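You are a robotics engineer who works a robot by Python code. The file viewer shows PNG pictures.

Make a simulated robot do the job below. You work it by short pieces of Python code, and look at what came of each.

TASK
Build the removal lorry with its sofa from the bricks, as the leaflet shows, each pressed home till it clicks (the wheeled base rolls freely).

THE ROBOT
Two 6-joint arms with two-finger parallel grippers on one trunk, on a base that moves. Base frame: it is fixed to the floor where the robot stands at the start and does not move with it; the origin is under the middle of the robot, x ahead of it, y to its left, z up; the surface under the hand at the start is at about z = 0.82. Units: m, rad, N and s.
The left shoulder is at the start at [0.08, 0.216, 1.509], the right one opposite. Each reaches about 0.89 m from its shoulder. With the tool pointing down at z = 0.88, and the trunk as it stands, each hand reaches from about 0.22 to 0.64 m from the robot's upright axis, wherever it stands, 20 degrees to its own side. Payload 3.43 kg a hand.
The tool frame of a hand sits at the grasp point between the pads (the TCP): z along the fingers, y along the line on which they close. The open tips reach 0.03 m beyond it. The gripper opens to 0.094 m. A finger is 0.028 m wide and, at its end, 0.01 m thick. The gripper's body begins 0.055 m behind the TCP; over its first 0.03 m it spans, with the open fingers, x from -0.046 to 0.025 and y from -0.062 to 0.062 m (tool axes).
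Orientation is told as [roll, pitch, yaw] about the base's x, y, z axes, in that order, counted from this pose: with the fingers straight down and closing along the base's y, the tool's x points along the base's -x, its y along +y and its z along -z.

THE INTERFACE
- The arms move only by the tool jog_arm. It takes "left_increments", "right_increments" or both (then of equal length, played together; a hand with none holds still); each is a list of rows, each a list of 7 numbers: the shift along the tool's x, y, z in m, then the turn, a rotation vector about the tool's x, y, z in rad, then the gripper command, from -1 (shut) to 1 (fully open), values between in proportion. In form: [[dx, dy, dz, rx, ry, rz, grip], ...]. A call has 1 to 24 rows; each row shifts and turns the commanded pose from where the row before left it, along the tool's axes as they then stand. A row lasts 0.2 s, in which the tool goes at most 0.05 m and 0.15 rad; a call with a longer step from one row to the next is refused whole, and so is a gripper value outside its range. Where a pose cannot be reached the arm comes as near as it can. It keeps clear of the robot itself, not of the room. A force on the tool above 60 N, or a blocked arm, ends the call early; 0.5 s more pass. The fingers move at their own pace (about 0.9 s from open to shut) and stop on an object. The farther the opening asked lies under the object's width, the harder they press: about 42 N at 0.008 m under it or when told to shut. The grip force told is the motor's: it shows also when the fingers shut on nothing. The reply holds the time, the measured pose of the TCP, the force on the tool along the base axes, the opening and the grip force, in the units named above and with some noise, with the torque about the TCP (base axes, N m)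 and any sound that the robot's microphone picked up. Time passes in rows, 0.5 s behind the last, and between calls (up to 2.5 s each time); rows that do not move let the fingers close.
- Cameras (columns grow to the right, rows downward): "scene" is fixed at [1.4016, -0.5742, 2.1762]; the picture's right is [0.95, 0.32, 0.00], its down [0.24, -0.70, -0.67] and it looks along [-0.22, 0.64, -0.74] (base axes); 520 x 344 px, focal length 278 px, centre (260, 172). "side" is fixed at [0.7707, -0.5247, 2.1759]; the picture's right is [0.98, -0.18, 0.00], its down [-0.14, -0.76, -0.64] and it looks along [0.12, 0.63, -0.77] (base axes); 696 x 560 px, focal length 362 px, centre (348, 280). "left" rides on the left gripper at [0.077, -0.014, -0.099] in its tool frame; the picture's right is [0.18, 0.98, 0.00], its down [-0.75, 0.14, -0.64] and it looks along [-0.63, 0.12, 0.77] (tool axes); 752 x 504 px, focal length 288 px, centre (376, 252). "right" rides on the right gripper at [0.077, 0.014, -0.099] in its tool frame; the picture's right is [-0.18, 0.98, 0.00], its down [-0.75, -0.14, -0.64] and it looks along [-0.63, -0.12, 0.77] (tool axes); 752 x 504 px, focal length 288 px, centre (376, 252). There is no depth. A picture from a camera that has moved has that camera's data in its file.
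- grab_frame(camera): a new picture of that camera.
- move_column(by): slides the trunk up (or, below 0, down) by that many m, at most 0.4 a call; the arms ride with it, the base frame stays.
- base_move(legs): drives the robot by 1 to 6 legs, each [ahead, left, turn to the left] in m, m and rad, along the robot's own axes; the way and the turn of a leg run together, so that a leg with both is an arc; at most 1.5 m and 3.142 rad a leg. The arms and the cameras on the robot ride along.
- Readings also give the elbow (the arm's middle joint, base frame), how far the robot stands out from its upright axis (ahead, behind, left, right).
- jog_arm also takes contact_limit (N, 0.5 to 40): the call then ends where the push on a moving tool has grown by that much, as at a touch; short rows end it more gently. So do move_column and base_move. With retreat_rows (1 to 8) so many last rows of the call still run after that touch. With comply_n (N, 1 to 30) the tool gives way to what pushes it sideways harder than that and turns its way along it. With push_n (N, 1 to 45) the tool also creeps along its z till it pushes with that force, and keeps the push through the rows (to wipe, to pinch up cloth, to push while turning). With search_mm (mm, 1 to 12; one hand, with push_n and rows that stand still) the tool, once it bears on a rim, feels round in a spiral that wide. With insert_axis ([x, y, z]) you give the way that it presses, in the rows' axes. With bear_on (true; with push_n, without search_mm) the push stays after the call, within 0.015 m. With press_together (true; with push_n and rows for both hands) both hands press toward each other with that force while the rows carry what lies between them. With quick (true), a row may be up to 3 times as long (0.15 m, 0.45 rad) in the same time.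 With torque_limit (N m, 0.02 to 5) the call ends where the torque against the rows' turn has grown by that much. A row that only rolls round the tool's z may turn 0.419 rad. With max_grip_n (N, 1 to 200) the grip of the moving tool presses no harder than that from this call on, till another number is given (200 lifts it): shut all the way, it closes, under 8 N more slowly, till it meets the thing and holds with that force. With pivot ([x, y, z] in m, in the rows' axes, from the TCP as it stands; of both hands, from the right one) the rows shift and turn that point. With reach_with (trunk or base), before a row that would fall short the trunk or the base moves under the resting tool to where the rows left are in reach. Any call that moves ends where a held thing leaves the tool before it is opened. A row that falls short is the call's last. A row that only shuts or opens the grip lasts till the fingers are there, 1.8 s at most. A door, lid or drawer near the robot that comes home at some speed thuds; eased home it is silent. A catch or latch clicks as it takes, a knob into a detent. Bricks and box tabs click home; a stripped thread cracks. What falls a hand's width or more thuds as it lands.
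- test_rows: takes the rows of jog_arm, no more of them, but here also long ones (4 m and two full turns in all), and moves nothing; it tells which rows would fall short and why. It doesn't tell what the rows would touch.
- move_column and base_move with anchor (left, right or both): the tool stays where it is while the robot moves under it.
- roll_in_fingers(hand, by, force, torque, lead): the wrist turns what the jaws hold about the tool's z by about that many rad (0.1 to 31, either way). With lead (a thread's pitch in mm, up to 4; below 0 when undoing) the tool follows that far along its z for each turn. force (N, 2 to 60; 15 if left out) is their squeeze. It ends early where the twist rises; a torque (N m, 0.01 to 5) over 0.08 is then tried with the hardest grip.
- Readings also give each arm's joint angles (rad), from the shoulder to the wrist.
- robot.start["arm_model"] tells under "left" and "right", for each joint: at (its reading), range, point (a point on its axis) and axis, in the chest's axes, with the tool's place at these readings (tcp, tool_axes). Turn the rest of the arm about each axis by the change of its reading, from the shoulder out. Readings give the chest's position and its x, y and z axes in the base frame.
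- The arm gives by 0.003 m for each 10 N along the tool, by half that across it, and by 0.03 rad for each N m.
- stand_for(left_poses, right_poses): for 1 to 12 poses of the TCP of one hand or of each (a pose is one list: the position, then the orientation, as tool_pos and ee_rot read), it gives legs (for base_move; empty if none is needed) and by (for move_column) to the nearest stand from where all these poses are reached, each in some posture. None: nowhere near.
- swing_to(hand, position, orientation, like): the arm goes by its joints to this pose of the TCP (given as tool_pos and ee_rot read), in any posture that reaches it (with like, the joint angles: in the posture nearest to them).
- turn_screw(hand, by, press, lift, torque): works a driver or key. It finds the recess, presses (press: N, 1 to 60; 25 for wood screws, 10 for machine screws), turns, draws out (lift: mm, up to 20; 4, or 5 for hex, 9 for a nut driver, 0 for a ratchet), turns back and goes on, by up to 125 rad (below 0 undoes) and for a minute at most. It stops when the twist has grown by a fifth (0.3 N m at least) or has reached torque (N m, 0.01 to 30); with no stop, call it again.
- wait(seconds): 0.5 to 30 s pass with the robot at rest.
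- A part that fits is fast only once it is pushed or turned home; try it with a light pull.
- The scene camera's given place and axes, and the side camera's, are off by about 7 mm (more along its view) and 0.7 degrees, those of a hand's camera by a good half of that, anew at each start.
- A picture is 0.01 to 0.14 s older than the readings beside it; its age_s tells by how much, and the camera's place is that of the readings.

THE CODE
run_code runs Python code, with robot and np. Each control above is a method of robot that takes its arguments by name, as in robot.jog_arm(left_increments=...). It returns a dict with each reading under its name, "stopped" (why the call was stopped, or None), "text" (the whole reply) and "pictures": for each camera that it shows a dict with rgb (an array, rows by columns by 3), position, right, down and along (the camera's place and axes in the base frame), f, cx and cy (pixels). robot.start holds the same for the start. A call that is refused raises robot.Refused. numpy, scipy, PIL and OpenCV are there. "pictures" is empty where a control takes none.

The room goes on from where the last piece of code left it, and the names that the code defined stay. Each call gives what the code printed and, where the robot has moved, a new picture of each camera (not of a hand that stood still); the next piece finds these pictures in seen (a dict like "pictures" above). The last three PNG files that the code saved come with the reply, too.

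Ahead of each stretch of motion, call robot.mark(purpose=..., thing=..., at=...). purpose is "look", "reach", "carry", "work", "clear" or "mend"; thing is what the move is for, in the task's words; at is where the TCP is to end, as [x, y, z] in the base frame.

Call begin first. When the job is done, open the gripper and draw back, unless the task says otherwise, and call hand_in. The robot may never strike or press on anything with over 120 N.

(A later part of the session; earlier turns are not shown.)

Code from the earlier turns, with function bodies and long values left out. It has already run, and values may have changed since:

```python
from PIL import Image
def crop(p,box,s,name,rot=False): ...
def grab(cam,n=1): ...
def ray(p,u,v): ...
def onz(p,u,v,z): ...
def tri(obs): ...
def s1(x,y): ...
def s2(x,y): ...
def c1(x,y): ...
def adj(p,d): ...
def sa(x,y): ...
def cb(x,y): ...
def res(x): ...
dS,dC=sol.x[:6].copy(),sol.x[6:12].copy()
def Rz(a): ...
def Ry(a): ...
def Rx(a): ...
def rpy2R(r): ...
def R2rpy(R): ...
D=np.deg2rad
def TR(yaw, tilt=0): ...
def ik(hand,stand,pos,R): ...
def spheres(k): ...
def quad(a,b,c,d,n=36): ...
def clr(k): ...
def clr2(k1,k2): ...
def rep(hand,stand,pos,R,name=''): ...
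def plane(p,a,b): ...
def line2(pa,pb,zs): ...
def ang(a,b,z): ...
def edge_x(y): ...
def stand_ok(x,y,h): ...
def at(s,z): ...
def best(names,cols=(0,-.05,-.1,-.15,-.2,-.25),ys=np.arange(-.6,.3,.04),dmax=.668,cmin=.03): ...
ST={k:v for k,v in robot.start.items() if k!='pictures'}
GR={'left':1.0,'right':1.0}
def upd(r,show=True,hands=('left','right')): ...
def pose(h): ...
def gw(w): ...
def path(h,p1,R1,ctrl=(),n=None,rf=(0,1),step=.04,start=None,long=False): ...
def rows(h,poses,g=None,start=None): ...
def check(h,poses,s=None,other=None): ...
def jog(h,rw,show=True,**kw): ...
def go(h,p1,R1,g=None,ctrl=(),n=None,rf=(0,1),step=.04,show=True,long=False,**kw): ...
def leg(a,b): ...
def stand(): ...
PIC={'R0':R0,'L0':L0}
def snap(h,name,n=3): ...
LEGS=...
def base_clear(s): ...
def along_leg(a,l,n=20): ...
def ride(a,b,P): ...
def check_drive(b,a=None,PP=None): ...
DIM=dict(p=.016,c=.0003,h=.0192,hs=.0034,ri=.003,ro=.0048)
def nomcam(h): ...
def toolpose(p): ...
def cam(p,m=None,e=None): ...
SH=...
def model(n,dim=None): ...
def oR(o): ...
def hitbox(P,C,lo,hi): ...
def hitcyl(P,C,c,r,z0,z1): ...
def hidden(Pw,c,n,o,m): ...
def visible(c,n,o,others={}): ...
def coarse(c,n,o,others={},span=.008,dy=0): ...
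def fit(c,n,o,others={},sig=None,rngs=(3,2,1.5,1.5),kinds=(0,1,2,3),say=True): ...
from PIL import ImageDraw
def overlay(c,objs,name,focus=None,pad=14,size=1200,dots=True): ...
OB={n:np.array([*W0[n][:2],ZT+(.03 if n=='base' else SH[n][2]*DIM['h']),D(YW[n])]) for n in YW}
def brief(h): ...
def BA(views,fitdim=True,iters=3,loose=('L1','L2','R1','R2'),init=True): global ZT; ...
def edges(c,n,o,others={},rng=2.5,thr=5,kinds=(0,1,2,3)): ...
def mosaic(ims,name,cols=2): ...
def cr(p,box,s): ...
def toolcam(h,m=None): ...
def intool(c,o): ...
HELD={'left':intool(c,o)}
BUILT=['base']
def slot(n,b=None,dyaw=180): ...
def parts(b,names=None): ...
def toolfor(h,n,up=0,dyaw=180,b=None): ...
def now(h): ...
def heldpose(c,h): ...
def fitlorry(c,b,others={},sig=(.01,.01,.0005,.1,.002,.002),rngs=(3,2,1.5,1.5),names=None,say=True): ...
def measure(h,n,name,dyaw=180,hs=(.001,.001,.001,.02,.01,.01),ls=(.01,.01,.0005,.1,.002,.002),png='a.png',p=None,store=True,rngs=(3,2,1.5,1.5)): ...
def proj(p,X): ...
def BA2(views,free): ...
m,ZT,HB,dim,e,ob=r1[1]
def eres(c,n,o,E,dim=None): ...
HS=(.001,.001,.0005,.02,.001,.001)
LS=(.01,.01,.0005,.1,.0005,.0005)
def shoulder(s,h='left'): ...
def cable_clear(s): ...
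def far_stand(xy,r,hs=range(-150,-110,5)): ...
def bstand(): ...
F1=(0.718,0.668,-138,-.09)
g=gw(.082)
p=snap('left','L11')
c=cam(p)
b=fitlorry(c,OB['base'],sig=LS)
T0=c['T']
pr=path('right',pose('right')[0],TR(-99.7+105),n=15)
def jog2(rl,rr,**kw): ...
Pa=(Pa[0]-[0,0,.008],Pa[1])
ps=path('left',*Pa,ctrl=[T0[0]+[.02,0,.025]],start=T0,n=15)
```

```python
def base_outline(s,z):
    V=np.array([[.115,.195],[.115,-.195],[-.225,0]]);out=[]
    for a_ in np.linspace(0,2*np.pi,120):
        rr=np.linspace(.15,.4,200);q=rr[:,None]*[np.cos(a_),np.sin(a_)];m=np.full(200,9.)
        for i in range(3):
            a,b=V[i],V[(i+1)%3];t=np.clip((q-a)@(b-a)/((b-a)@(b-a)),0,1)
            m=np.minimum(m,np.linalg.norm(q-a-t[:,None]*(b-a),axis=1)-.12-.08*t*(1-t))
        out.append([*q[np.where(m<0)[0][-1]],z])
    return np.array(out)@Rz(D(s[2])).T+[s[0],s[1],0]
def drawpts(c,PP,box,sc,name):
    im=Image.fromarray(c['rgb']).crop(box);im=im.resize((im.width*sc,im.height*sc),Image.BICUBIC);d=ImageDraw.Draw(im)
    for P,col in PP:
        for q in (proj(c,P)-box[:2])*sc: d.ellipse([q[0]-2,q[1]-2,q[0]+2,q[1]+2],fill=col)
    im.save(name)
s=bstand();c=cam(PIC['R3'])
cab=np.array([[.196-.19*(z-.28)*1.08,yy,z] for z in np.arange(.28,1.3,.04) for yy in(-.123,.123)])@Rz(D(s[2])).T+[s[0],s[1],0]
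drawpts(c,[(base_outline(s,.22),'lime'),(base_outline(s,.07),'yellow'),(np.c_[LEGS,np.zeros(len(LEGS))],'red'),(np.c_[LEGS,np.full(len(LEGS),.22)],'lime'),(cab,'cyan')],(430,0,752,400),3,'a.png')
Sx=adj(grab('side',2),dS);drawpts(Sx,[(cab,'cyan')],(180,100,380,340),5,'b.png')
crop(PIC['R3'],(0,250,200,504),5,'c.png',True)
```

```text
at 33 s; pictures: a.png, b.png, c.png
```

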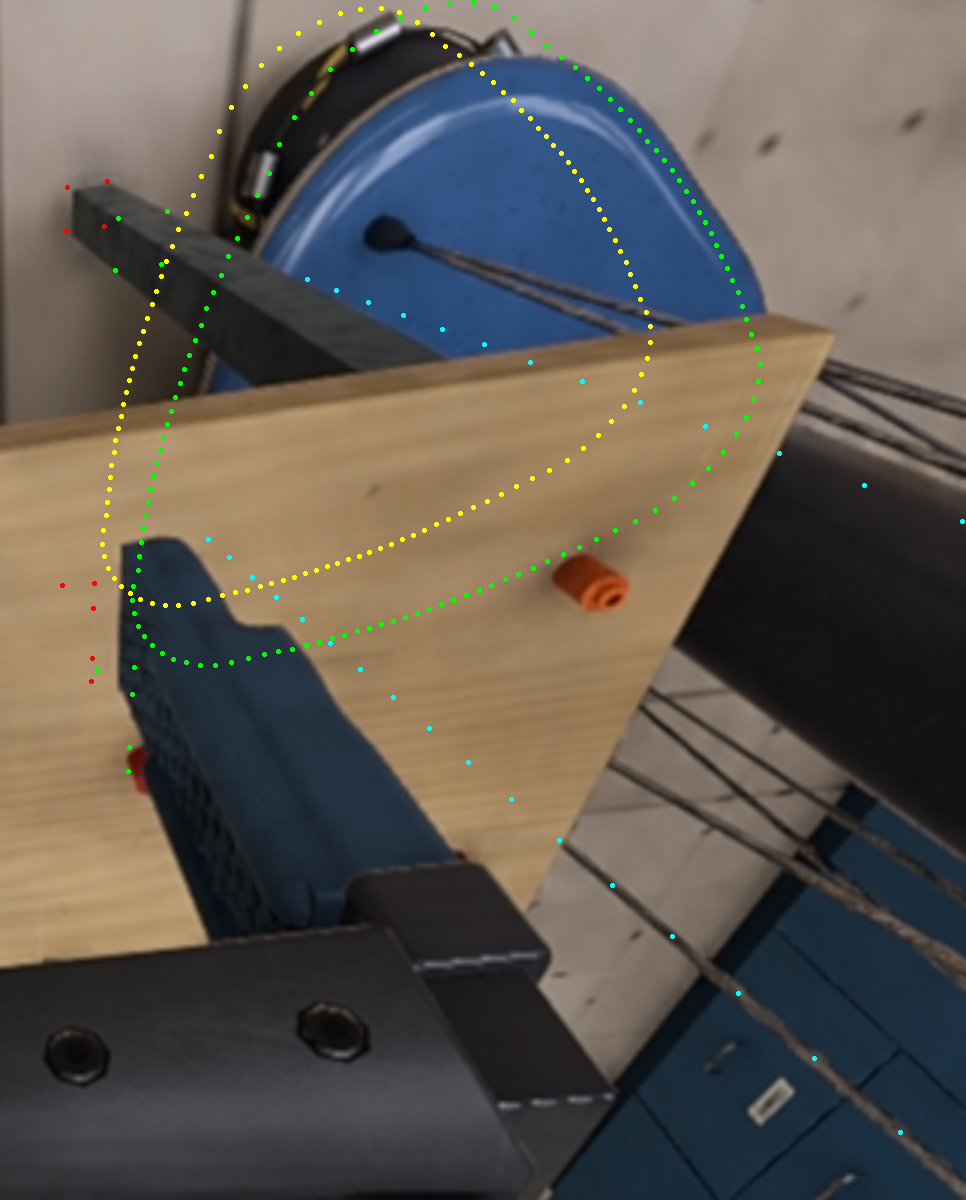

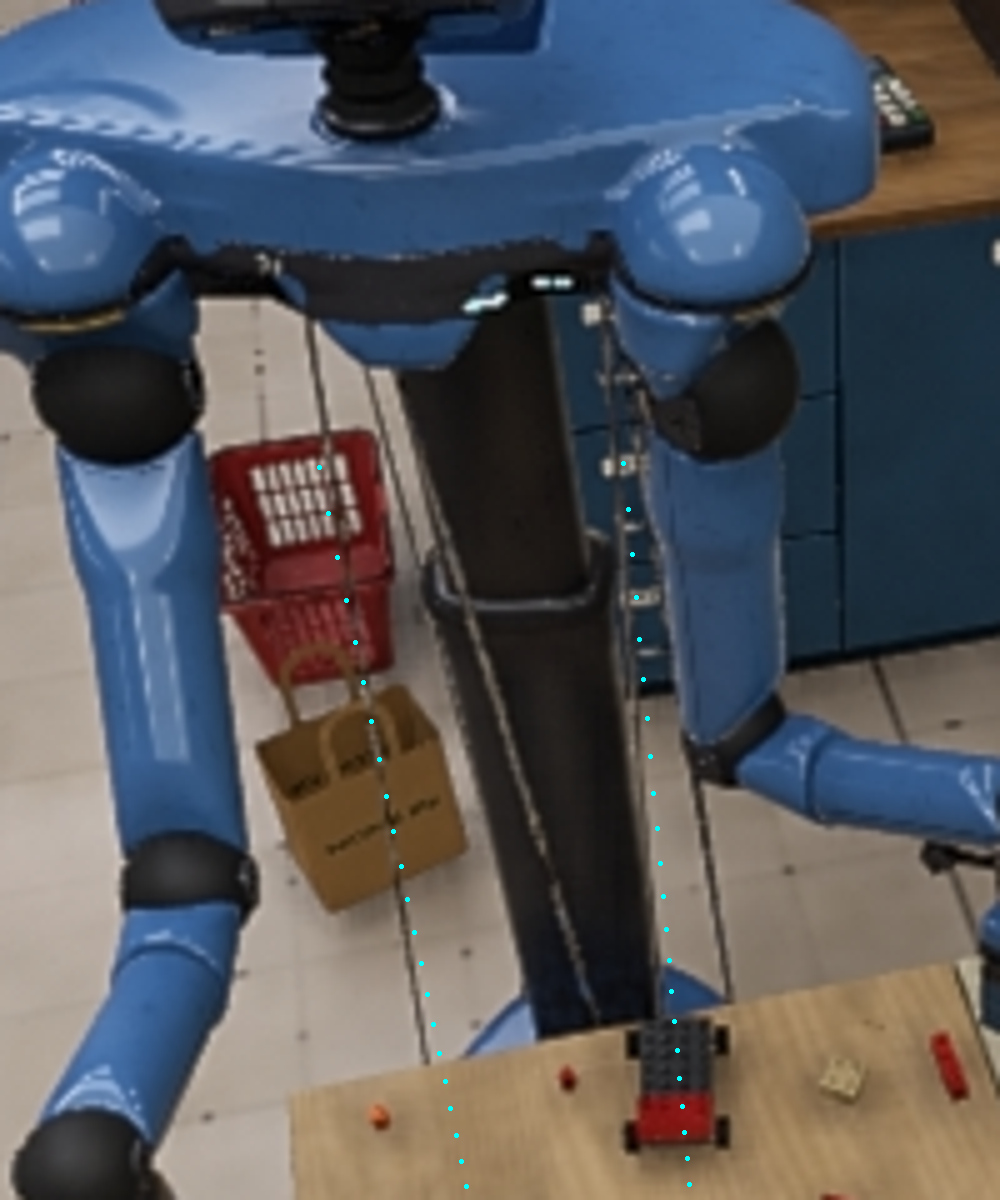

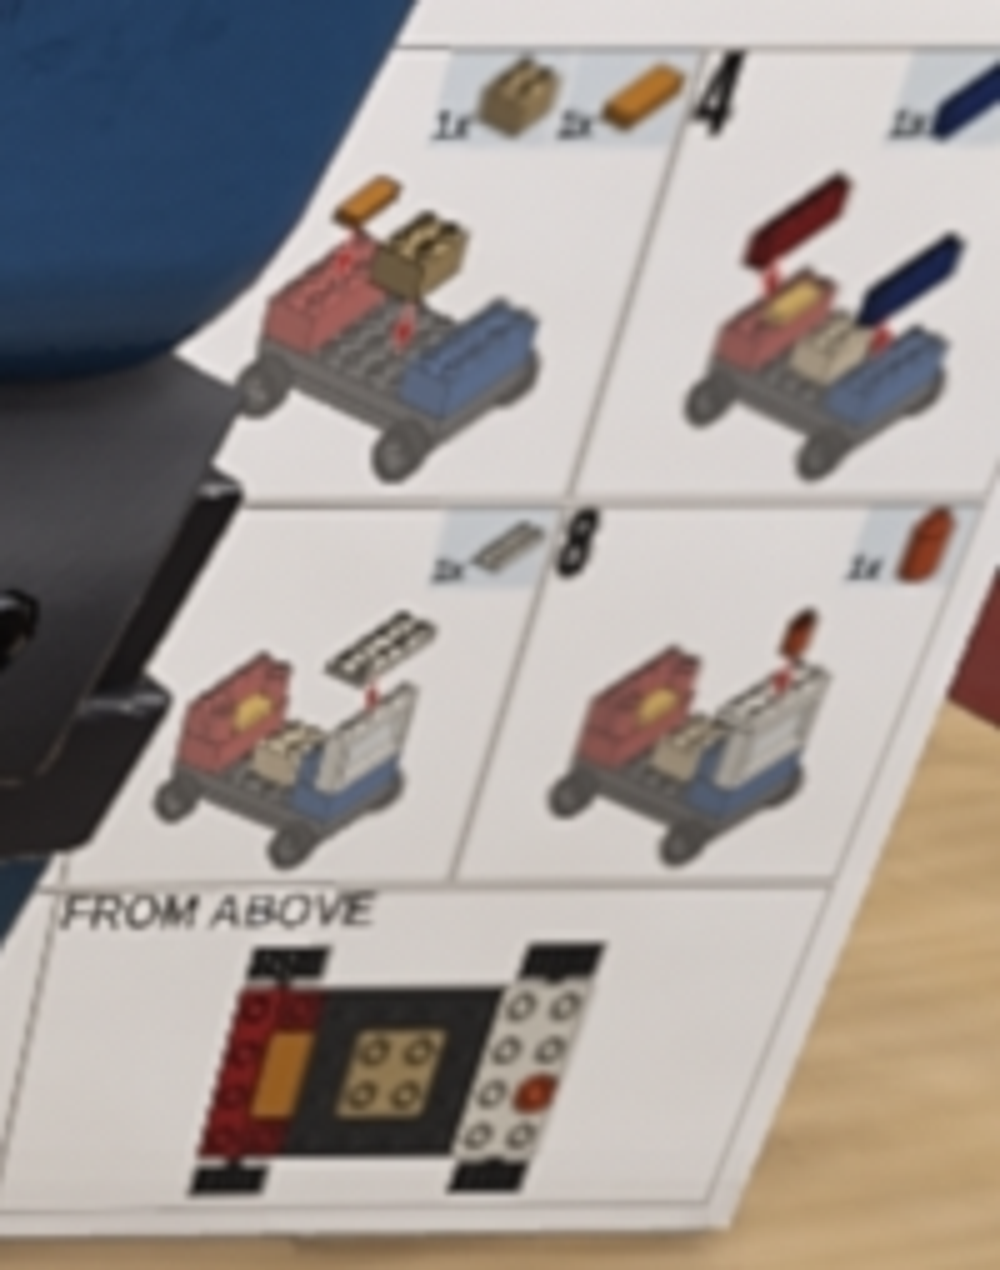

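```python
via=(0.685,0.691,-115,-.09)
r=upd(robot.base_move(legs=[leg(bstand(),via),leg(via,F1)]));print(bstand(),base_clear(np.array(bstand())),cable_clear(bstand()))
```

```text
clock: 35.3
left_tool_pos: [0.8288, 0.1595, 0.9416]
left_ee_rot: [0.007, -0.001, -1.489]
left_force: [0.6, 0.0, -0.1]
left_torque: [-0.01, 0.0, 0.0]
left_grip_width: 0.0819
left_gripper_force: 0.0
left_joint angles: [0.942, -0.129, 0.0, 2.108, -0.005, -1.977, -0.016]
left_elbow: [0.7991, 0.4626, 1.0523]
right_tool_pos: [0.1447, 0.3832, 1.0314]
right_ee_rot: [0.002, 0.005, -0.586]
right_force: [-0.2, -0.5, -0.1]
right_torque: [-0.03, -0.02, -0.02]
right_grip_width: 0.0938
right_gripper_force: 0.1
right_joint angles: [-0.094, 0.595, 0.0, 1.401, -0.005, -1.997, -1.74]
right_elbow: [0.3543, 0.6051, 1.1376]
trunk travel left (down, up): [-0.75, 0.09]
robot x, y, heading: [0.7171, 0.6684, -2.419]
stands out: [0.68, 0.375, 0.508, 0.359]
chest position: [0.7157, 0.6678, 1.4182]
chest axes: [[-0.7485, -0.6631, -0.0002], [0.6631, -0.7485, 0.0003], [-0.0003, 0.0001, 1.0]]
(0.7171, 0.6684, -138.59849064214615, -0.09040000000000004) 0.06674597934842103 0.04983000573808288
at 35 s; pictures: scene, right, left, side
```

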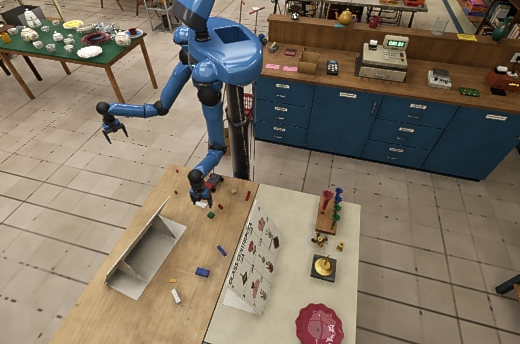

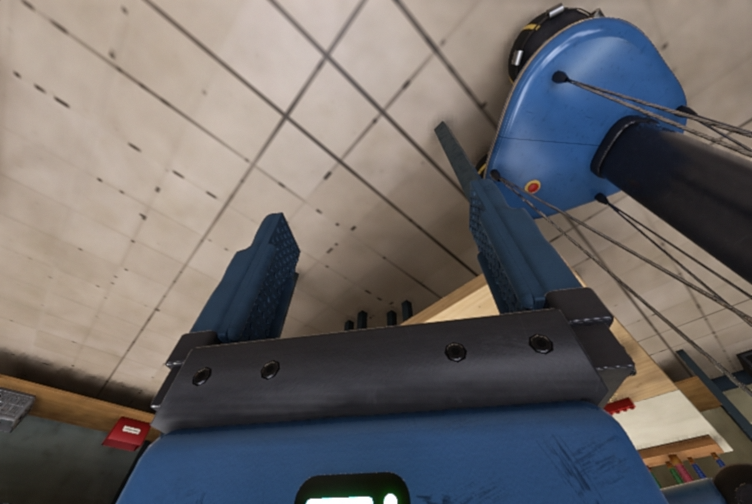

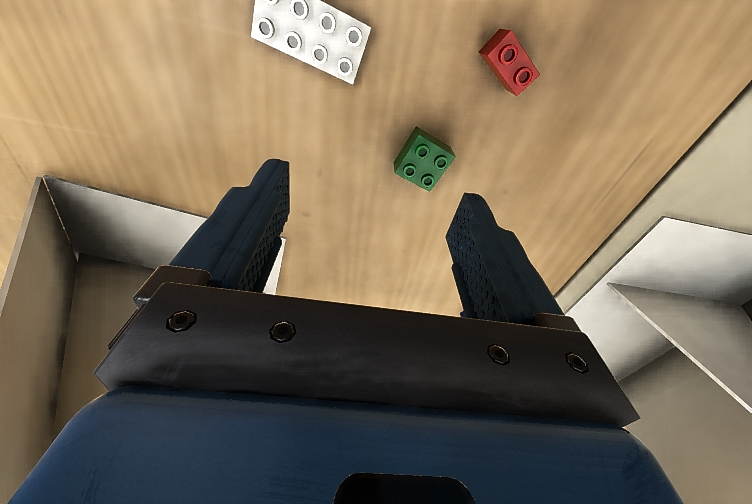

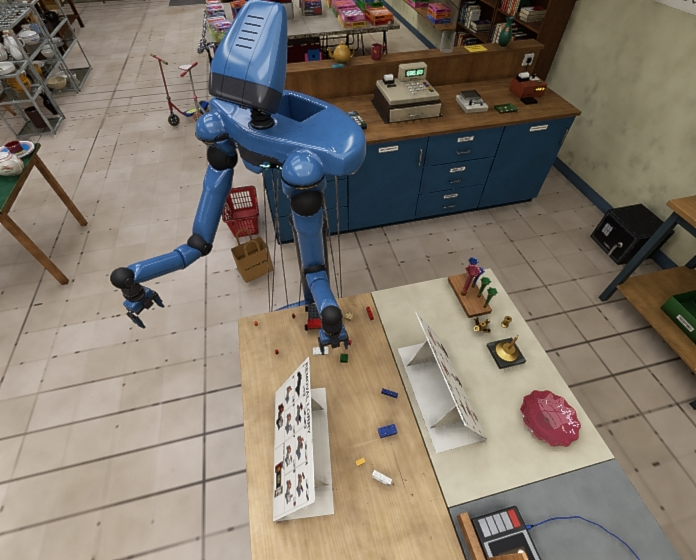

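```python
T0=now('left');o=OB['blue24']
ps=path('left',[o[0],o[1],1.055],TR(np.degrees(o[3])),start=T0);check('left',ps)
s=stand();rep('left',(*s[:3],s[3]-.155),[o[0],o[1],.9],ps[-1][1]);rep('left',(*s[:3],s[3]-.155),[o[0],o[1],.855],ps[-1][1])
rw=rows('left',ps,start=T0);print(robot.test_rows(left_increments=rw)['text'])
jog('left',rw,False);brief('left');snap('left','L13')
upd(robot.move_column(by=-0.155),False);brief('left')
c=cam(snap('left','L14'))
def locate(c,n,span=.004,dy=0,zs=.001,others=None):
    oth=OB if others is None else others
    return fit(c,n,coarse(c,n,OB[n],oth,span=span,dy=dy),oth,sig=[.01,.01,zs,.2,1e-6,1e-6])
OB['tile'][2]=ZT+.0064;OB['win'][2]=ZT+.0384
for k in('L13','L14'):
    cc=cam(PIC[k])
    for n in('blue24','tile','win'):
        o=locate(cc,n,.005,4)
        if k=='L13' or n=='blue24': OB[n]=o[:4]
overlay(cam(PIC['L13']),OB,'a.png',['tile','win'])
```

```text
left 11 rows; dmax 0.653 leaflets 0.080 other arm 0.330 jmin [ 0.96 -0.09  0.82 -2.05 -0.2 ] jmax [ 1.12  0.94  2.09 -1.76 -0.04]
 left r 0.634 d 0.653 j [ 1.12  0.94  0.82 -1.76 -0.2 ] elbow [0.885 0.15  1.08 ] clear 0.104
 left r 0.634 d 0.665 j [ 1.12  0.94  0.69 -1.63 -0.2 ] elbow [0.885 0.151 1.079] clear 0.088
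left hand would fall short: row 3, 4, 6 (row 3: joint 5 at its end (1 is at the shoulder); short by 0.038 m and 0.0 rad; another posture of the arm reaches the last pose; with reach_with the robot looks for a place from which the rows are in reach)
left t 36.4 pos [0.8484, 0.1202, 0.9555] rot [0.005, -0.009, -1.488] F [0.4, 0.2, -0.1] T [-0.01, 0.03, 0.01] w 0.0819 0.0 chest [0.7169, 0.6694, 1.4172]
   !! None {'left hand out of reach, approached as far as the arm can': 'row 3 (row 3: joint 5 at its end (1 is at the shoulder); short by 0.039 m and 0.0 rad)'}
left t 38.8 pos [0.8494, 0.1135, 0.8503] rot [0.0, -0.014, -1.487] F [0.2, -1.3, 1.2] T [0.12, 0.01, -0.02] w 0.0819 0.4 chest [0.7168, 0.6695, 1.3014]
   !! the force on the tool passed its limit at 68 N (the readings are from after the stop); the commanded pose is now the measured one {'stops so far': '1, the hardest at 68 N'}
blue24 not seen
tile not seen
win not seen
blue24 not seen
tile not seen
win not seen
Traceback (most recent call last):
  File "code31", line 18, in <module>
    overlay(cam(PIC['L13']),OB,'a.png',['tile','win'])
    ~~~~~~~^^^^^^^^^^^^^^^^^^^^^^^^^^^^^^^^^^^^^^^^^^^
  File "code14", line 111, in overlay
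    A=np.vstack([U[n][4][U[n][0]] for n in (focus or U)]);lo=np.maximum(A.min(0)-pad,0).astype(int);hi=np.minimum(A.max(0)+pad,[752,504]).astype(int)
                                                                        ~~~~~^^^
ValueError: zero-size array to reduction operation minimum which has no identity
at 39 s; hardest force stop 68 N; pictures: scene, right, left, side
```

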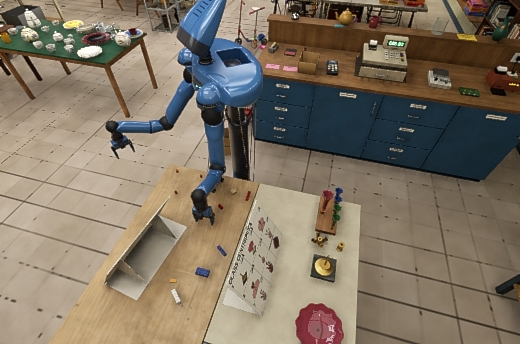

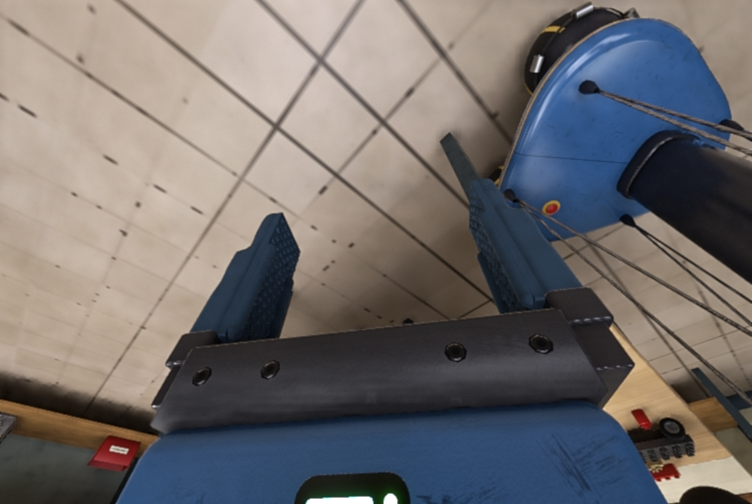

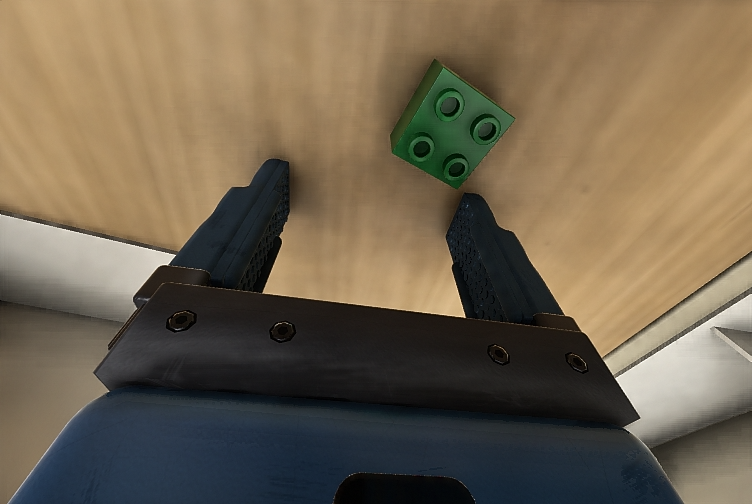

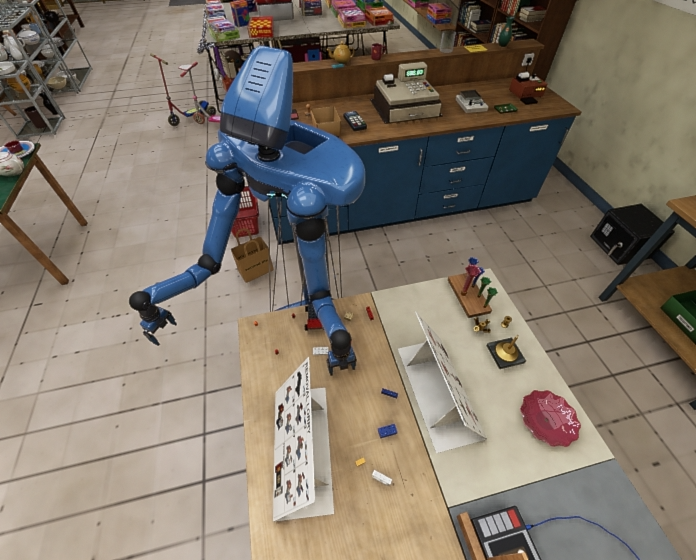

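```python
class Halt(Exception): pass
def odd(r): return {k:v for k,v in r.items() if k not in robot.start and 'joints allow' not in k and 'mean force' not in k and k not in('heard','stops so far')}
def tested(**kw):
    t=robot.test_rows(**kw)['text']
    if 'would fall short' in t: raise Halt(t)
    return t
def jog(h,rw,show=False,expect_stop=False,test=True,**kw):
    if test: tested(**{h+'_increments':rw})
    r=robot.jog_arm(**{h+'_increments':rw},**kw);GR[h]=rw[-1][6];upd(r,show);brief(h)
    if (r['stopped'] and not (expect_stop and 'as was asked' in r['stopped'])) or any('reach' in k for k in odd(r)): raise Halt(r['text'])
    return r
def jog2(rl,rr,**kw):
    tested(left_increments=rl,right_increments=rr)
    r=robot.jog_arm(left_increments=rl,right_increments=rr,**kw);GR['left']=rl[-1][6];GR['right']=rr[-1][6];upd(r,False);brief('left');brief('right')
    if r['stopped'] or odd(r): raise Halt(r['text'])
    return r
def column(by,**kw):
    for h in('left','right'):
        p=pose(h)[0]
        if by<0 and kw.get('anchor') not in(h,'both') and p[0]>.35 and p[1]<.55 and p[2]+by<.885: raise Halt('too low '+h)
    r=upd(robot.move_column(by=by,**kw),False);brief('left')
    if r['stopped'] or odd(r): raise Halt(r['text'])
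def drive(*ss,**kw):
    a=bstand();ll=[]
    for s in ss: ll.append(leg(a,s));a=s
    r=upd(robot.base_move(legs=ll,**kw),False);brief('left');print(np.round(bstand(),3),'room %.3f cable %.3f'%(base_clear(np.array(bstand())),cable_clear(bstand())))
    if r['stopped'] or odd(r): raise Halt(r['text'])
c=cam(PIC['L14']);print(OB['green'][:3]*1e3,np.degrees(OB['green'][3]));locate(c,'green');print(c['T'][0],ST['left_joint angles'])
T0=c['T'];o=OB['blue24']
ps=path('left',[o[0],o[1],.945],TR(np.degrees(o[3])),ctrl=[T0[0]+[0,-.01,.06]],start=T0,n=11)
tl=[3,8,11,11,9,6,3,1,0,0,0]
ps=[(p,R@Ry(-D(t))) for (p,R),t in zip(ps,tl)];check('left',ps)
for p,R in ps: print(p.round(3),'tip z %.3f'%min((p+R@[x,0,.03])[2] for x in(-.014,.014)),ik('left',stand(),p,R)['j'].round(2))
rw=rows('left',ps,start=T0);print(robot.test_rows(left_increments=rw)['text'])
```

```text
[867.86002936 156.98798118 838.09755819] -13.464609776687055
green [866.8  158.29 838.14] [-13.84  -0.     0.  ] n 138 med 0.16
[0.85010369 0.11480057 0.85159946] [0.991, 0.017, 0.0, 2.033, 0.002, -2.039, -0.065]
left 11 rows; dmax 0.653 leaflets 0.082 other arm 0.331 jmin [ 1.    0.02  0.83 -2.04 -0.19] jmax [ 1.12  0.95  2.11 -1.78 -0.07]
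[0.851 0.11  0.864] tip z 0.833 [ 1.    0.02  2.09 -2.04 -0.07]
[0.859 0.091 0.882] tip z 0.850 [ 1.01  0.04  2.11 -2.   -0.08]
[0.871 0.063 0.897] tip z 0.865 [ 1.04  0.11  2.07 -1.98 -0.1 ]
[0.885 0.033 0.908] tip z 0.876 [ 1.05  0.2   1.99 -1.99 -0.12]
[0.898 0.003 0.917] tip z 0.885 [ 1.07  0.31  1.86 -2.01 -0.13]
[ 0.912 -0.027  0.924] tip z 0.892 [ 1.08  0.43  1.71 -2.03 -0.14]
[ 0.926 -0.058  0.93 ] tip z 0.899 [ 1.09  0.55  1.53 -2.02 -0.16]
[ 0.94  -0.089  0.935] tip z 0.905 [ 1.1   0.67  1.34 -1.98 -0.17]
[ 0.955 -0.119  0.94 ] tip z 0.910 [ 1.11  0.79  1.13 -1.91 -0.18]
[ 0.966 -0.144  0.943] tip z 0.913 [ 1.12  0.89  0.94 -1.83 -0.19]
[ 0.972 -0.156  0.945] tip z 0.915 [ 1.12  0.95  0.83 -1.78 -0.19]
left hand would fall short: row 1, 2, 3, 4, 5, 6, 7, 8, 9, 10, 11 (row 1: joint 5 at its end (1 is at the shoulder); short by 0.014 m and 0.052 rad; another posture of the arm reaches the last pose; with reach_with the robot looks for a place from which the rows are in reach)
at 39 s; pictures: scene, side
```

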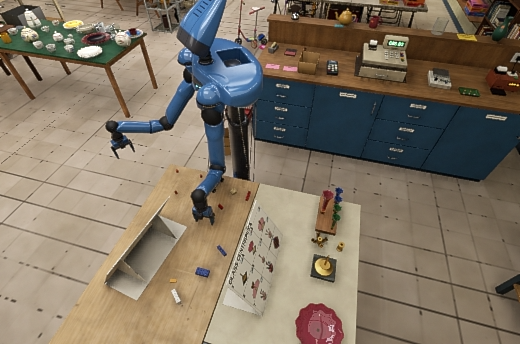

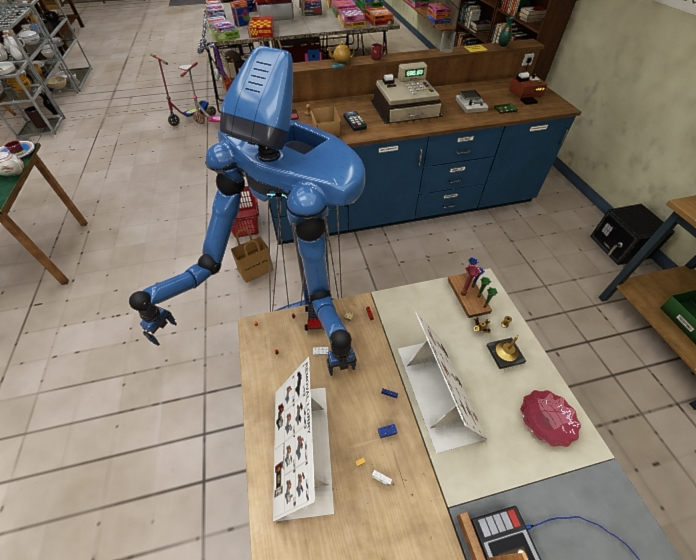

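```python
upd(robot.wait(seconds=0.6),False);brief('left');print(ST['left_joint angles'])
c=cam(snap('left','L15'));og=locate(c,'green',zs=.004);print(c['T'][0],R2rpy(c['T'][1]))
T0=c['T'];o=OB['blue24']
ps=path('left',[o[0],o[1],.945],TR(np.degrees(o[3])),ctrl=[T0[0]+[0,-.01,.06]],start=T0,n=11)
tl=[7,13,16,17,15,12,8,4,1.5,0,0]
ps=[(p,R@Ry(-D(t))) for (p,R),t in zip(ps,tl)];check('left',ps)
rw=rows('left',ps,start=T0);print(robot.test_rows(left_increments=rw)['text'])
mosaic([cr(c,(240,135,320,235),8),cr(c,(425,170,505,270),8)],'a.png')
```

```text
left t 39.4 pos [0.8491, 0.114, 0.8503] rot [0.0, -0.017, -1.488] F [0.6, -1.1, 4.5] T [0.04, -0.04, -0.05] w 0.0819 0.0 chest [0.7168, 0.6692, 1.3018]
   !! None {'left_mean force': [0.03, -0.89, 4.01], 'right_mean force': [-0.11, -0.12, -0.04], 'stops so far': '1, the hardest at 68 N'}
[0.991, 0.014, 0.0, 2.039, 0.002, -2.035, -0.065]
green [867.69 157.03 837.46] [-13.67   0.     0.  ] n 138 med 0.24
[0.8505139  0.11462787 0.85083726] [ 0.00137671 -0.01831387 -1.48992048]
left 11 rows; dmax 0.653 leaflets 0.082 other arm 0.331 jmin [ 1.   -0.03  0.83 -1.96 -0.19] jmax [ 1.12  0.95  2.16 -1.78 -0.07]
every row is in reach
at 39 s; pictures: scene, side, a.png
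```

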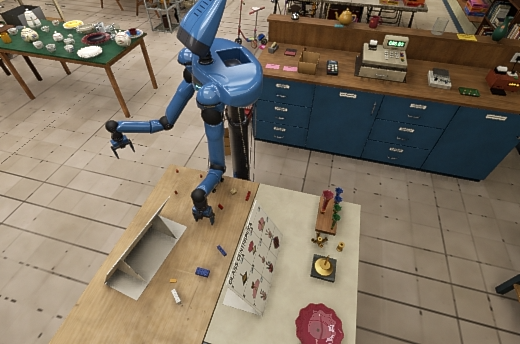

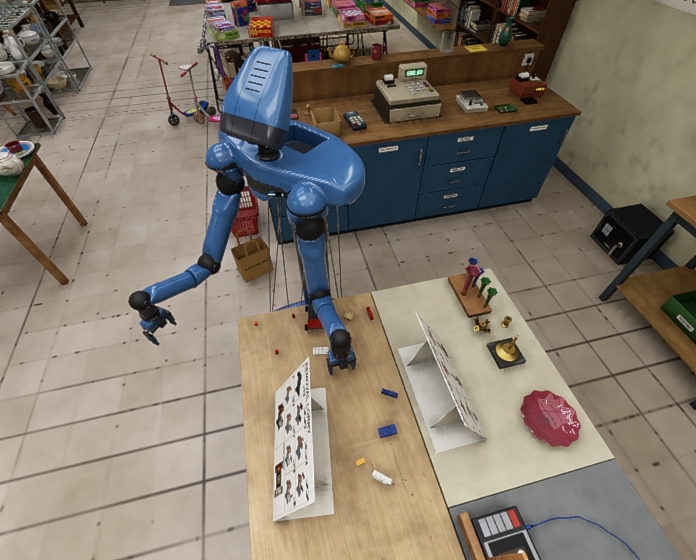

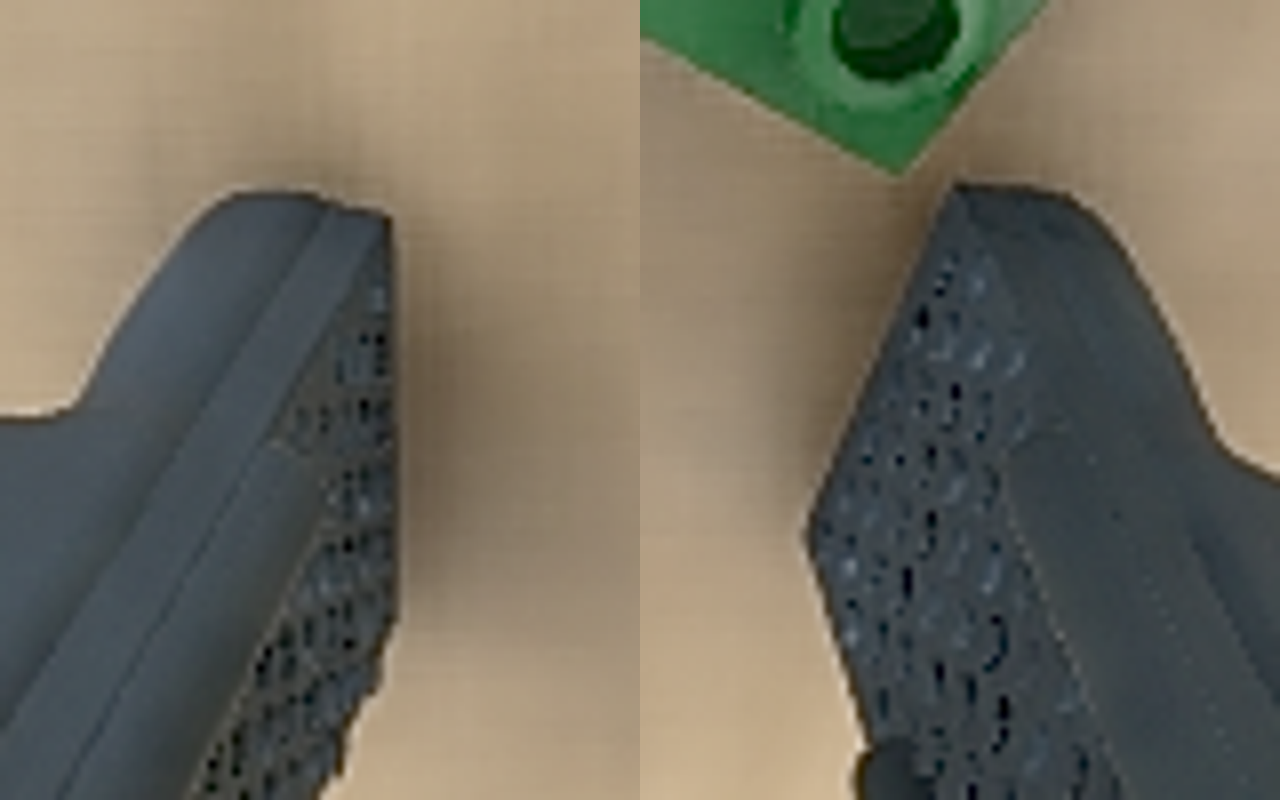

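```python
TIPZ=.032
robot.mark(purpose='mend',thing='blue 2x4 brick',at=[float(o[0]),float(o[1]),.945])
jog('left',rw);cc=cam(snap('left','L16'))
for n in('blue24','tile','win','blue14'):
    o=locate(cc,n,.005,4)
    OB[n]=o[:4]
overlay(cc,OB,'a.png',['tile','win','blue24'])
```

```text
left t 41.9 pos [0.9706, -0.158, 0.9411] rot [-0.005, 0.005, -1.492] F [-1.3, 0.1, 0.4] T [-0.01, -0.01, 0.02] w 0.0819 0.0 chest [0.7167, 0.6677, 1.3022]
   !! None {'stops so far': '1, the hardest at 68 N'}
blue24 [ 970.1  -156.28  838.12] [-85.46   0.     0.  ] n 204 med 0.15
tile not seen
win [ 909.13 -304.98  857.28] [-127.54   -0.     -0.  ] n 23 med 0.12
blue14 not seen
at 42 s; pictures: scene, left, side, a.png
```

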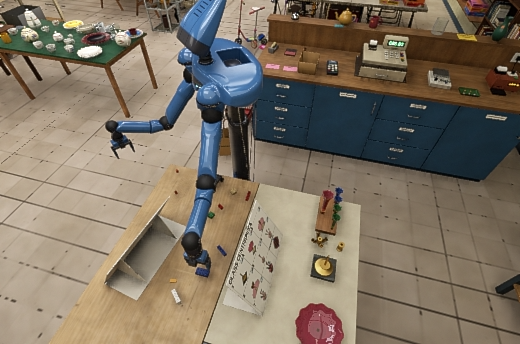

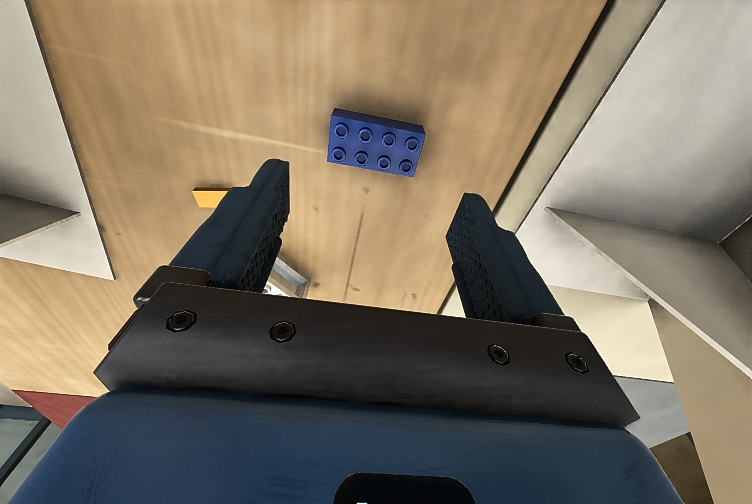

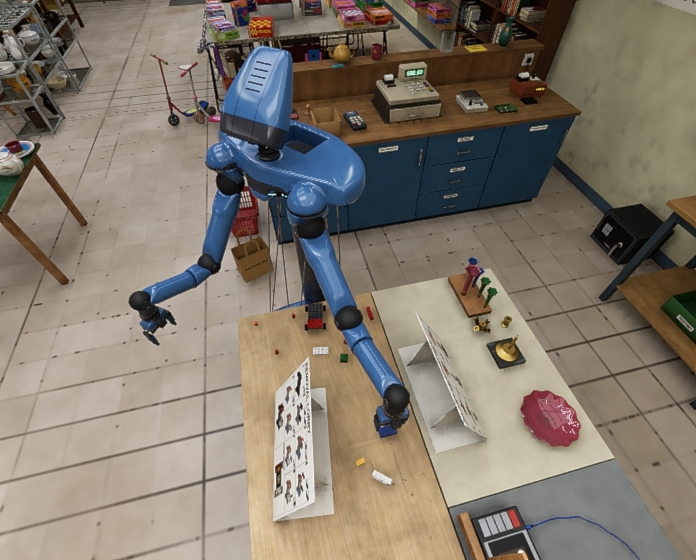

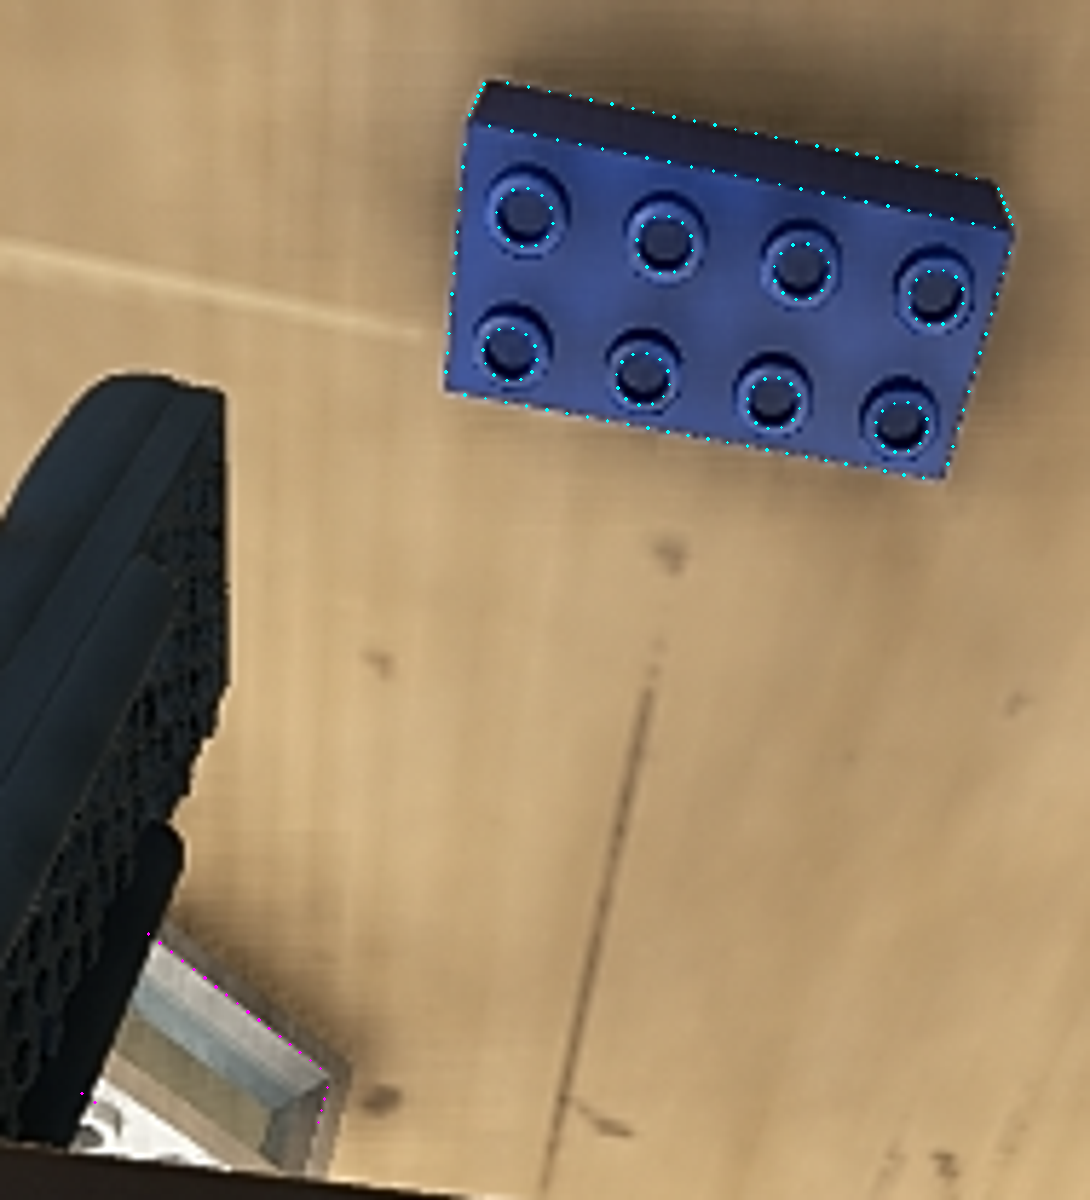

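```python
OB['win']=np.array([.9133,-.3006,ZT+.0384,D(-127.7)])
robot.mark(purpose='reach',thing='blue 2x4 brick',at=[.9705,-.156,.856])
column(-.04)
c=cam(snap('left','L17'));o=locate(c,'blue24');OB['blue24']=o[:4]
def descend_grip(h,n,c,o,tip,yaw=None,dx=0,tilt=0,close=True,nrows=4):
    yaw=np.degrees(o[3]) if yaw is None else yaw;Rt=TR(yaw,tilt)
    tipc=np.array([o[0],o[1],o[2]-SH[n][2]*DIM['h']+tip])+Rz(D(yaw))@[-dx,0,0]
    ps=path(h,tipc-TIPZ*Rt[:,2],Rt,start=c['T'],n=nrows);check(h,ps)
    rw=rows(h,ps,start=c['T'])+[[0]*6+[GR[h]]]+([[0]*6+[-1]] if close else [])
    jog(h,rw)
def took(h,n,name,span=.003):
    c=cam(snap(h,name));o=fit(c,n,coarse(c,n,OB[n],span=span),OB,sig=[.01,.01,.002,.2,.003,.003]);HELD[h]=intool(c,o);overlay(c,{n:o},'a.png',pad=30);return c,o
descend_grip('left','blue24',c,o,.004)
c,o=took('left','blue24','L18')
```

```text
left t 43.0 pos [0.9716, -0.1587, 0.9014] rot [-0.004, 0.003, -1.493] F [0.2, 0.8, 0.5] T [0.01, 0.0, 0.01] w 0.0819 0.0 chest [0.7175, 0.6683, 1.2621]
   !! None {'stops so far': '1, the hardest at 68 N'}
blue24 [ 971.91 -156.31  839.07] [-85.49   0.     0.  ] n 204 med 0.13
left 4 rows; dmax 0.665 leaflets 0.088 other arm 0.331 jmin [ 1.12  0.94  0.69 -1.75 -0.2 ] jmax [ 1.12  0.95  0.81 -1.63 -0.19]
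left t 45.5 pos [0.9707, -0.158, 0.8537] rot [-0.001, 0.003, -1.487] F [0.2, 0.5, 0.8] T [0.0, -0.01, -0.01] w 0.0632 42.2 chest [0.7165, 0.6663, 1.2617]
   !! None {'left_mean force': [0.12, 0.21, 0.01], 'right_mean force': [-0.08, 0.17, 0.15], 'stops so far': '1, the hardest at 68 N'}
blue24 [ 970.45 -156.44  838.19] [-85.43  -0.02   0.03] n 167 med 0.12
  in tool mm [ 0.42 -0.15 16.97] rot deg [-0.2  -0.19  0.21]
at 46 s; pictures: scene, right, left, side, a.png
```

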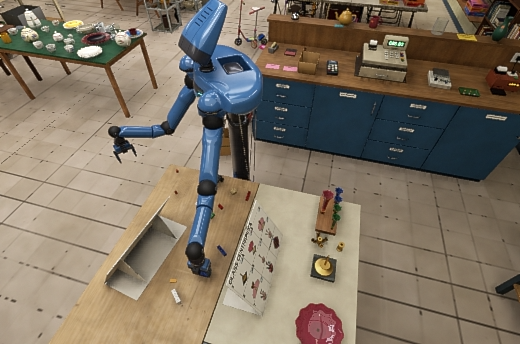

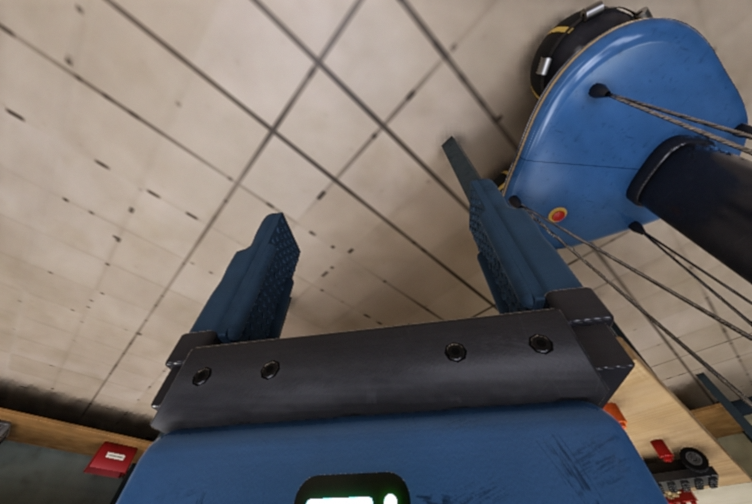

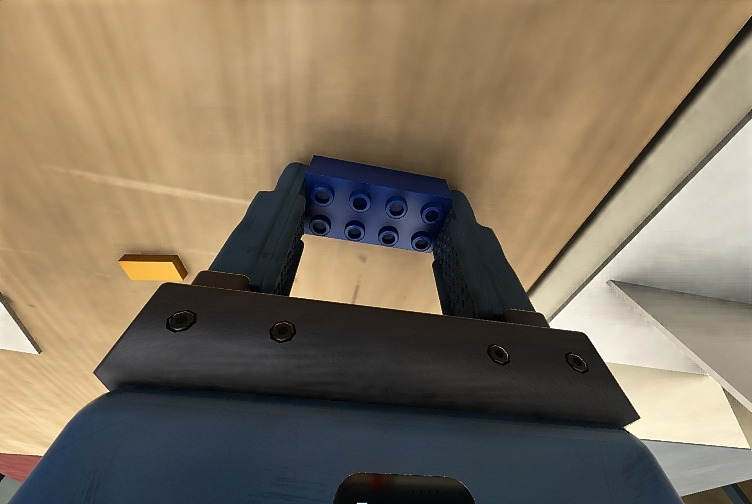

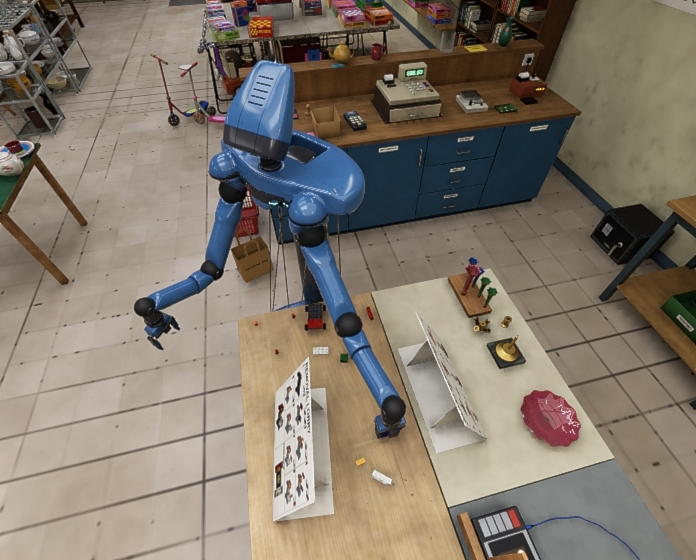

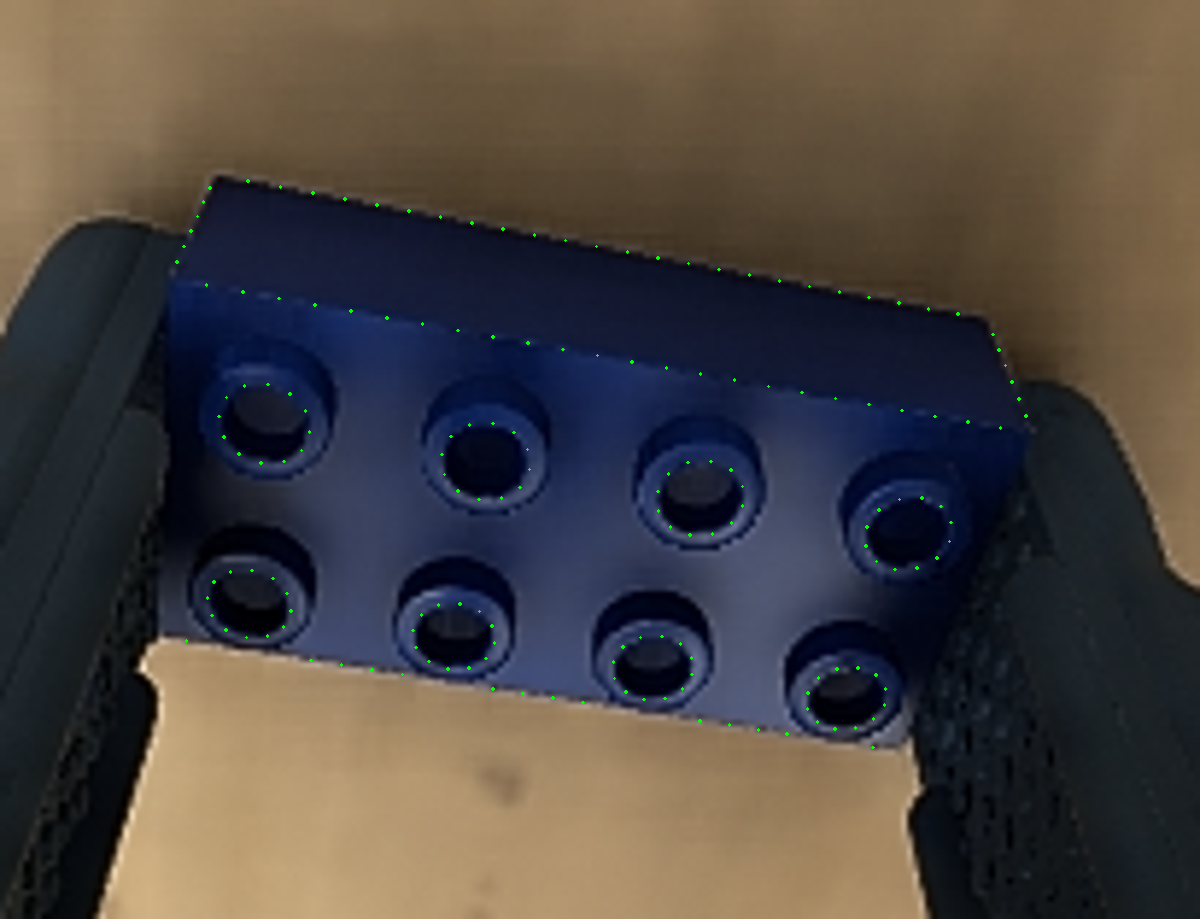

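```python
OB['tile']=locate(c,'tile',.005,6)[:4];del OB['blue24']
B1=(0.75,0.87,-138.6,-.077)
robot.mark(purpose='carry',thing='blue 2x4 brick',at=toolfor('left','blue24')[0].tolist())
column(.17)
assert check_drive(B1,bstand())>.04
drive(B1)
T0=now('left');p1,R1=toolfor('left','blue24',.016)
ps=path('left',p1,R1,ctrl=[p1+[.02,-.01,.07]],start=T0,rf=(.0,.9));ps.append(ps[-1]);check('left',ps);print(np.array([a[0] for a in ps]).round(3)[-7:])
jog('left',rows('left',ps,start=T0))
c,o,b=measure('left','blue24','L19',hs=HS,ls=LS,rngs=(5,3,2,1.5,1.5))
```

```text
tile not seen
left t 48.3 pos [0.9709, -0.1577, 1.0233] rot [-0.001, 0.002, -1.487] F [-0.5, 0.1, -0.1] T [-0.01, 0.0, 0.03] w 0.0632 41.7 chest [0.7173, 0.6679, 1.4314]
   !! None {'stops so far': '1, the hardest at 68 N'}
base [0.067 0.073 0.08  0.087 0.091 0.098 0.106 0.115 0.126 0.138 0.15 ]
left leaflets 0.079 end [1.002 0.043 1.023]
right leaflets 0.560 end [0.179 0.586 1.032]
left t 50.6 pos [1.0045, 0.0463, 1.0252] rot [0.0, -0.002, -1.49] F [0.3, 0.2, 0.8] T [-0.05, 0.02, -0.02] w 0.0632 41.7 chest [0.752, 0.8711, 1.4313]
   !! None {'stops so far': '1, the hardest at 68 N'}
[   0.75     0.872 -138.427   -0.077] room 0.152 cable 0.251
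left 15 rows; dmax 0.652 leaflets 0.083 other arm 0.321 jmin [ 0.63 -0.31  0.84 -2.04 -0.2 ] jmax [ 1.11  0.86  2.14 -1.7   0.09]
[[0.856 0.307 0.973]
 [0.838 0.338 0.963]
 [0.819 0.368 0.951]
 [0.801 0.396 0.935]
 [0.788 0.415 0.916]
 [0.782 0.42  0.903]
 [0.782 0.42  0.903]]
Traceback (most recent call last):
  File "code36", line 10, in <module>
    jog('left',rows('left',ps,start=T0))
    ~~~^^^^^^^^^^^^^^^^^^^^^^^^^^^^^^^^^
  File "code32", line 9, in jog
    if test: tested(**{h+'_increments':rw})
             ~~~~~~^^^^^^^^^^^^^^^^^^^^^^^^
  File "code32", line 6, in tested
    if 'would fall short' in t: raise Halt(t)
                                ^^^^^^^^^^^^^
Halt: left hand would fall short: row 7 (row 7: joint 5 at its end (1 is at the shoulder); short by 0.026 m and 0.017 rad; the last pose is in reach with the trunk moved by -0.05 m; with reach_with the robot looks for a place from which the rows are in reach)
at 51 s; pictures: scene, right, left, side
```

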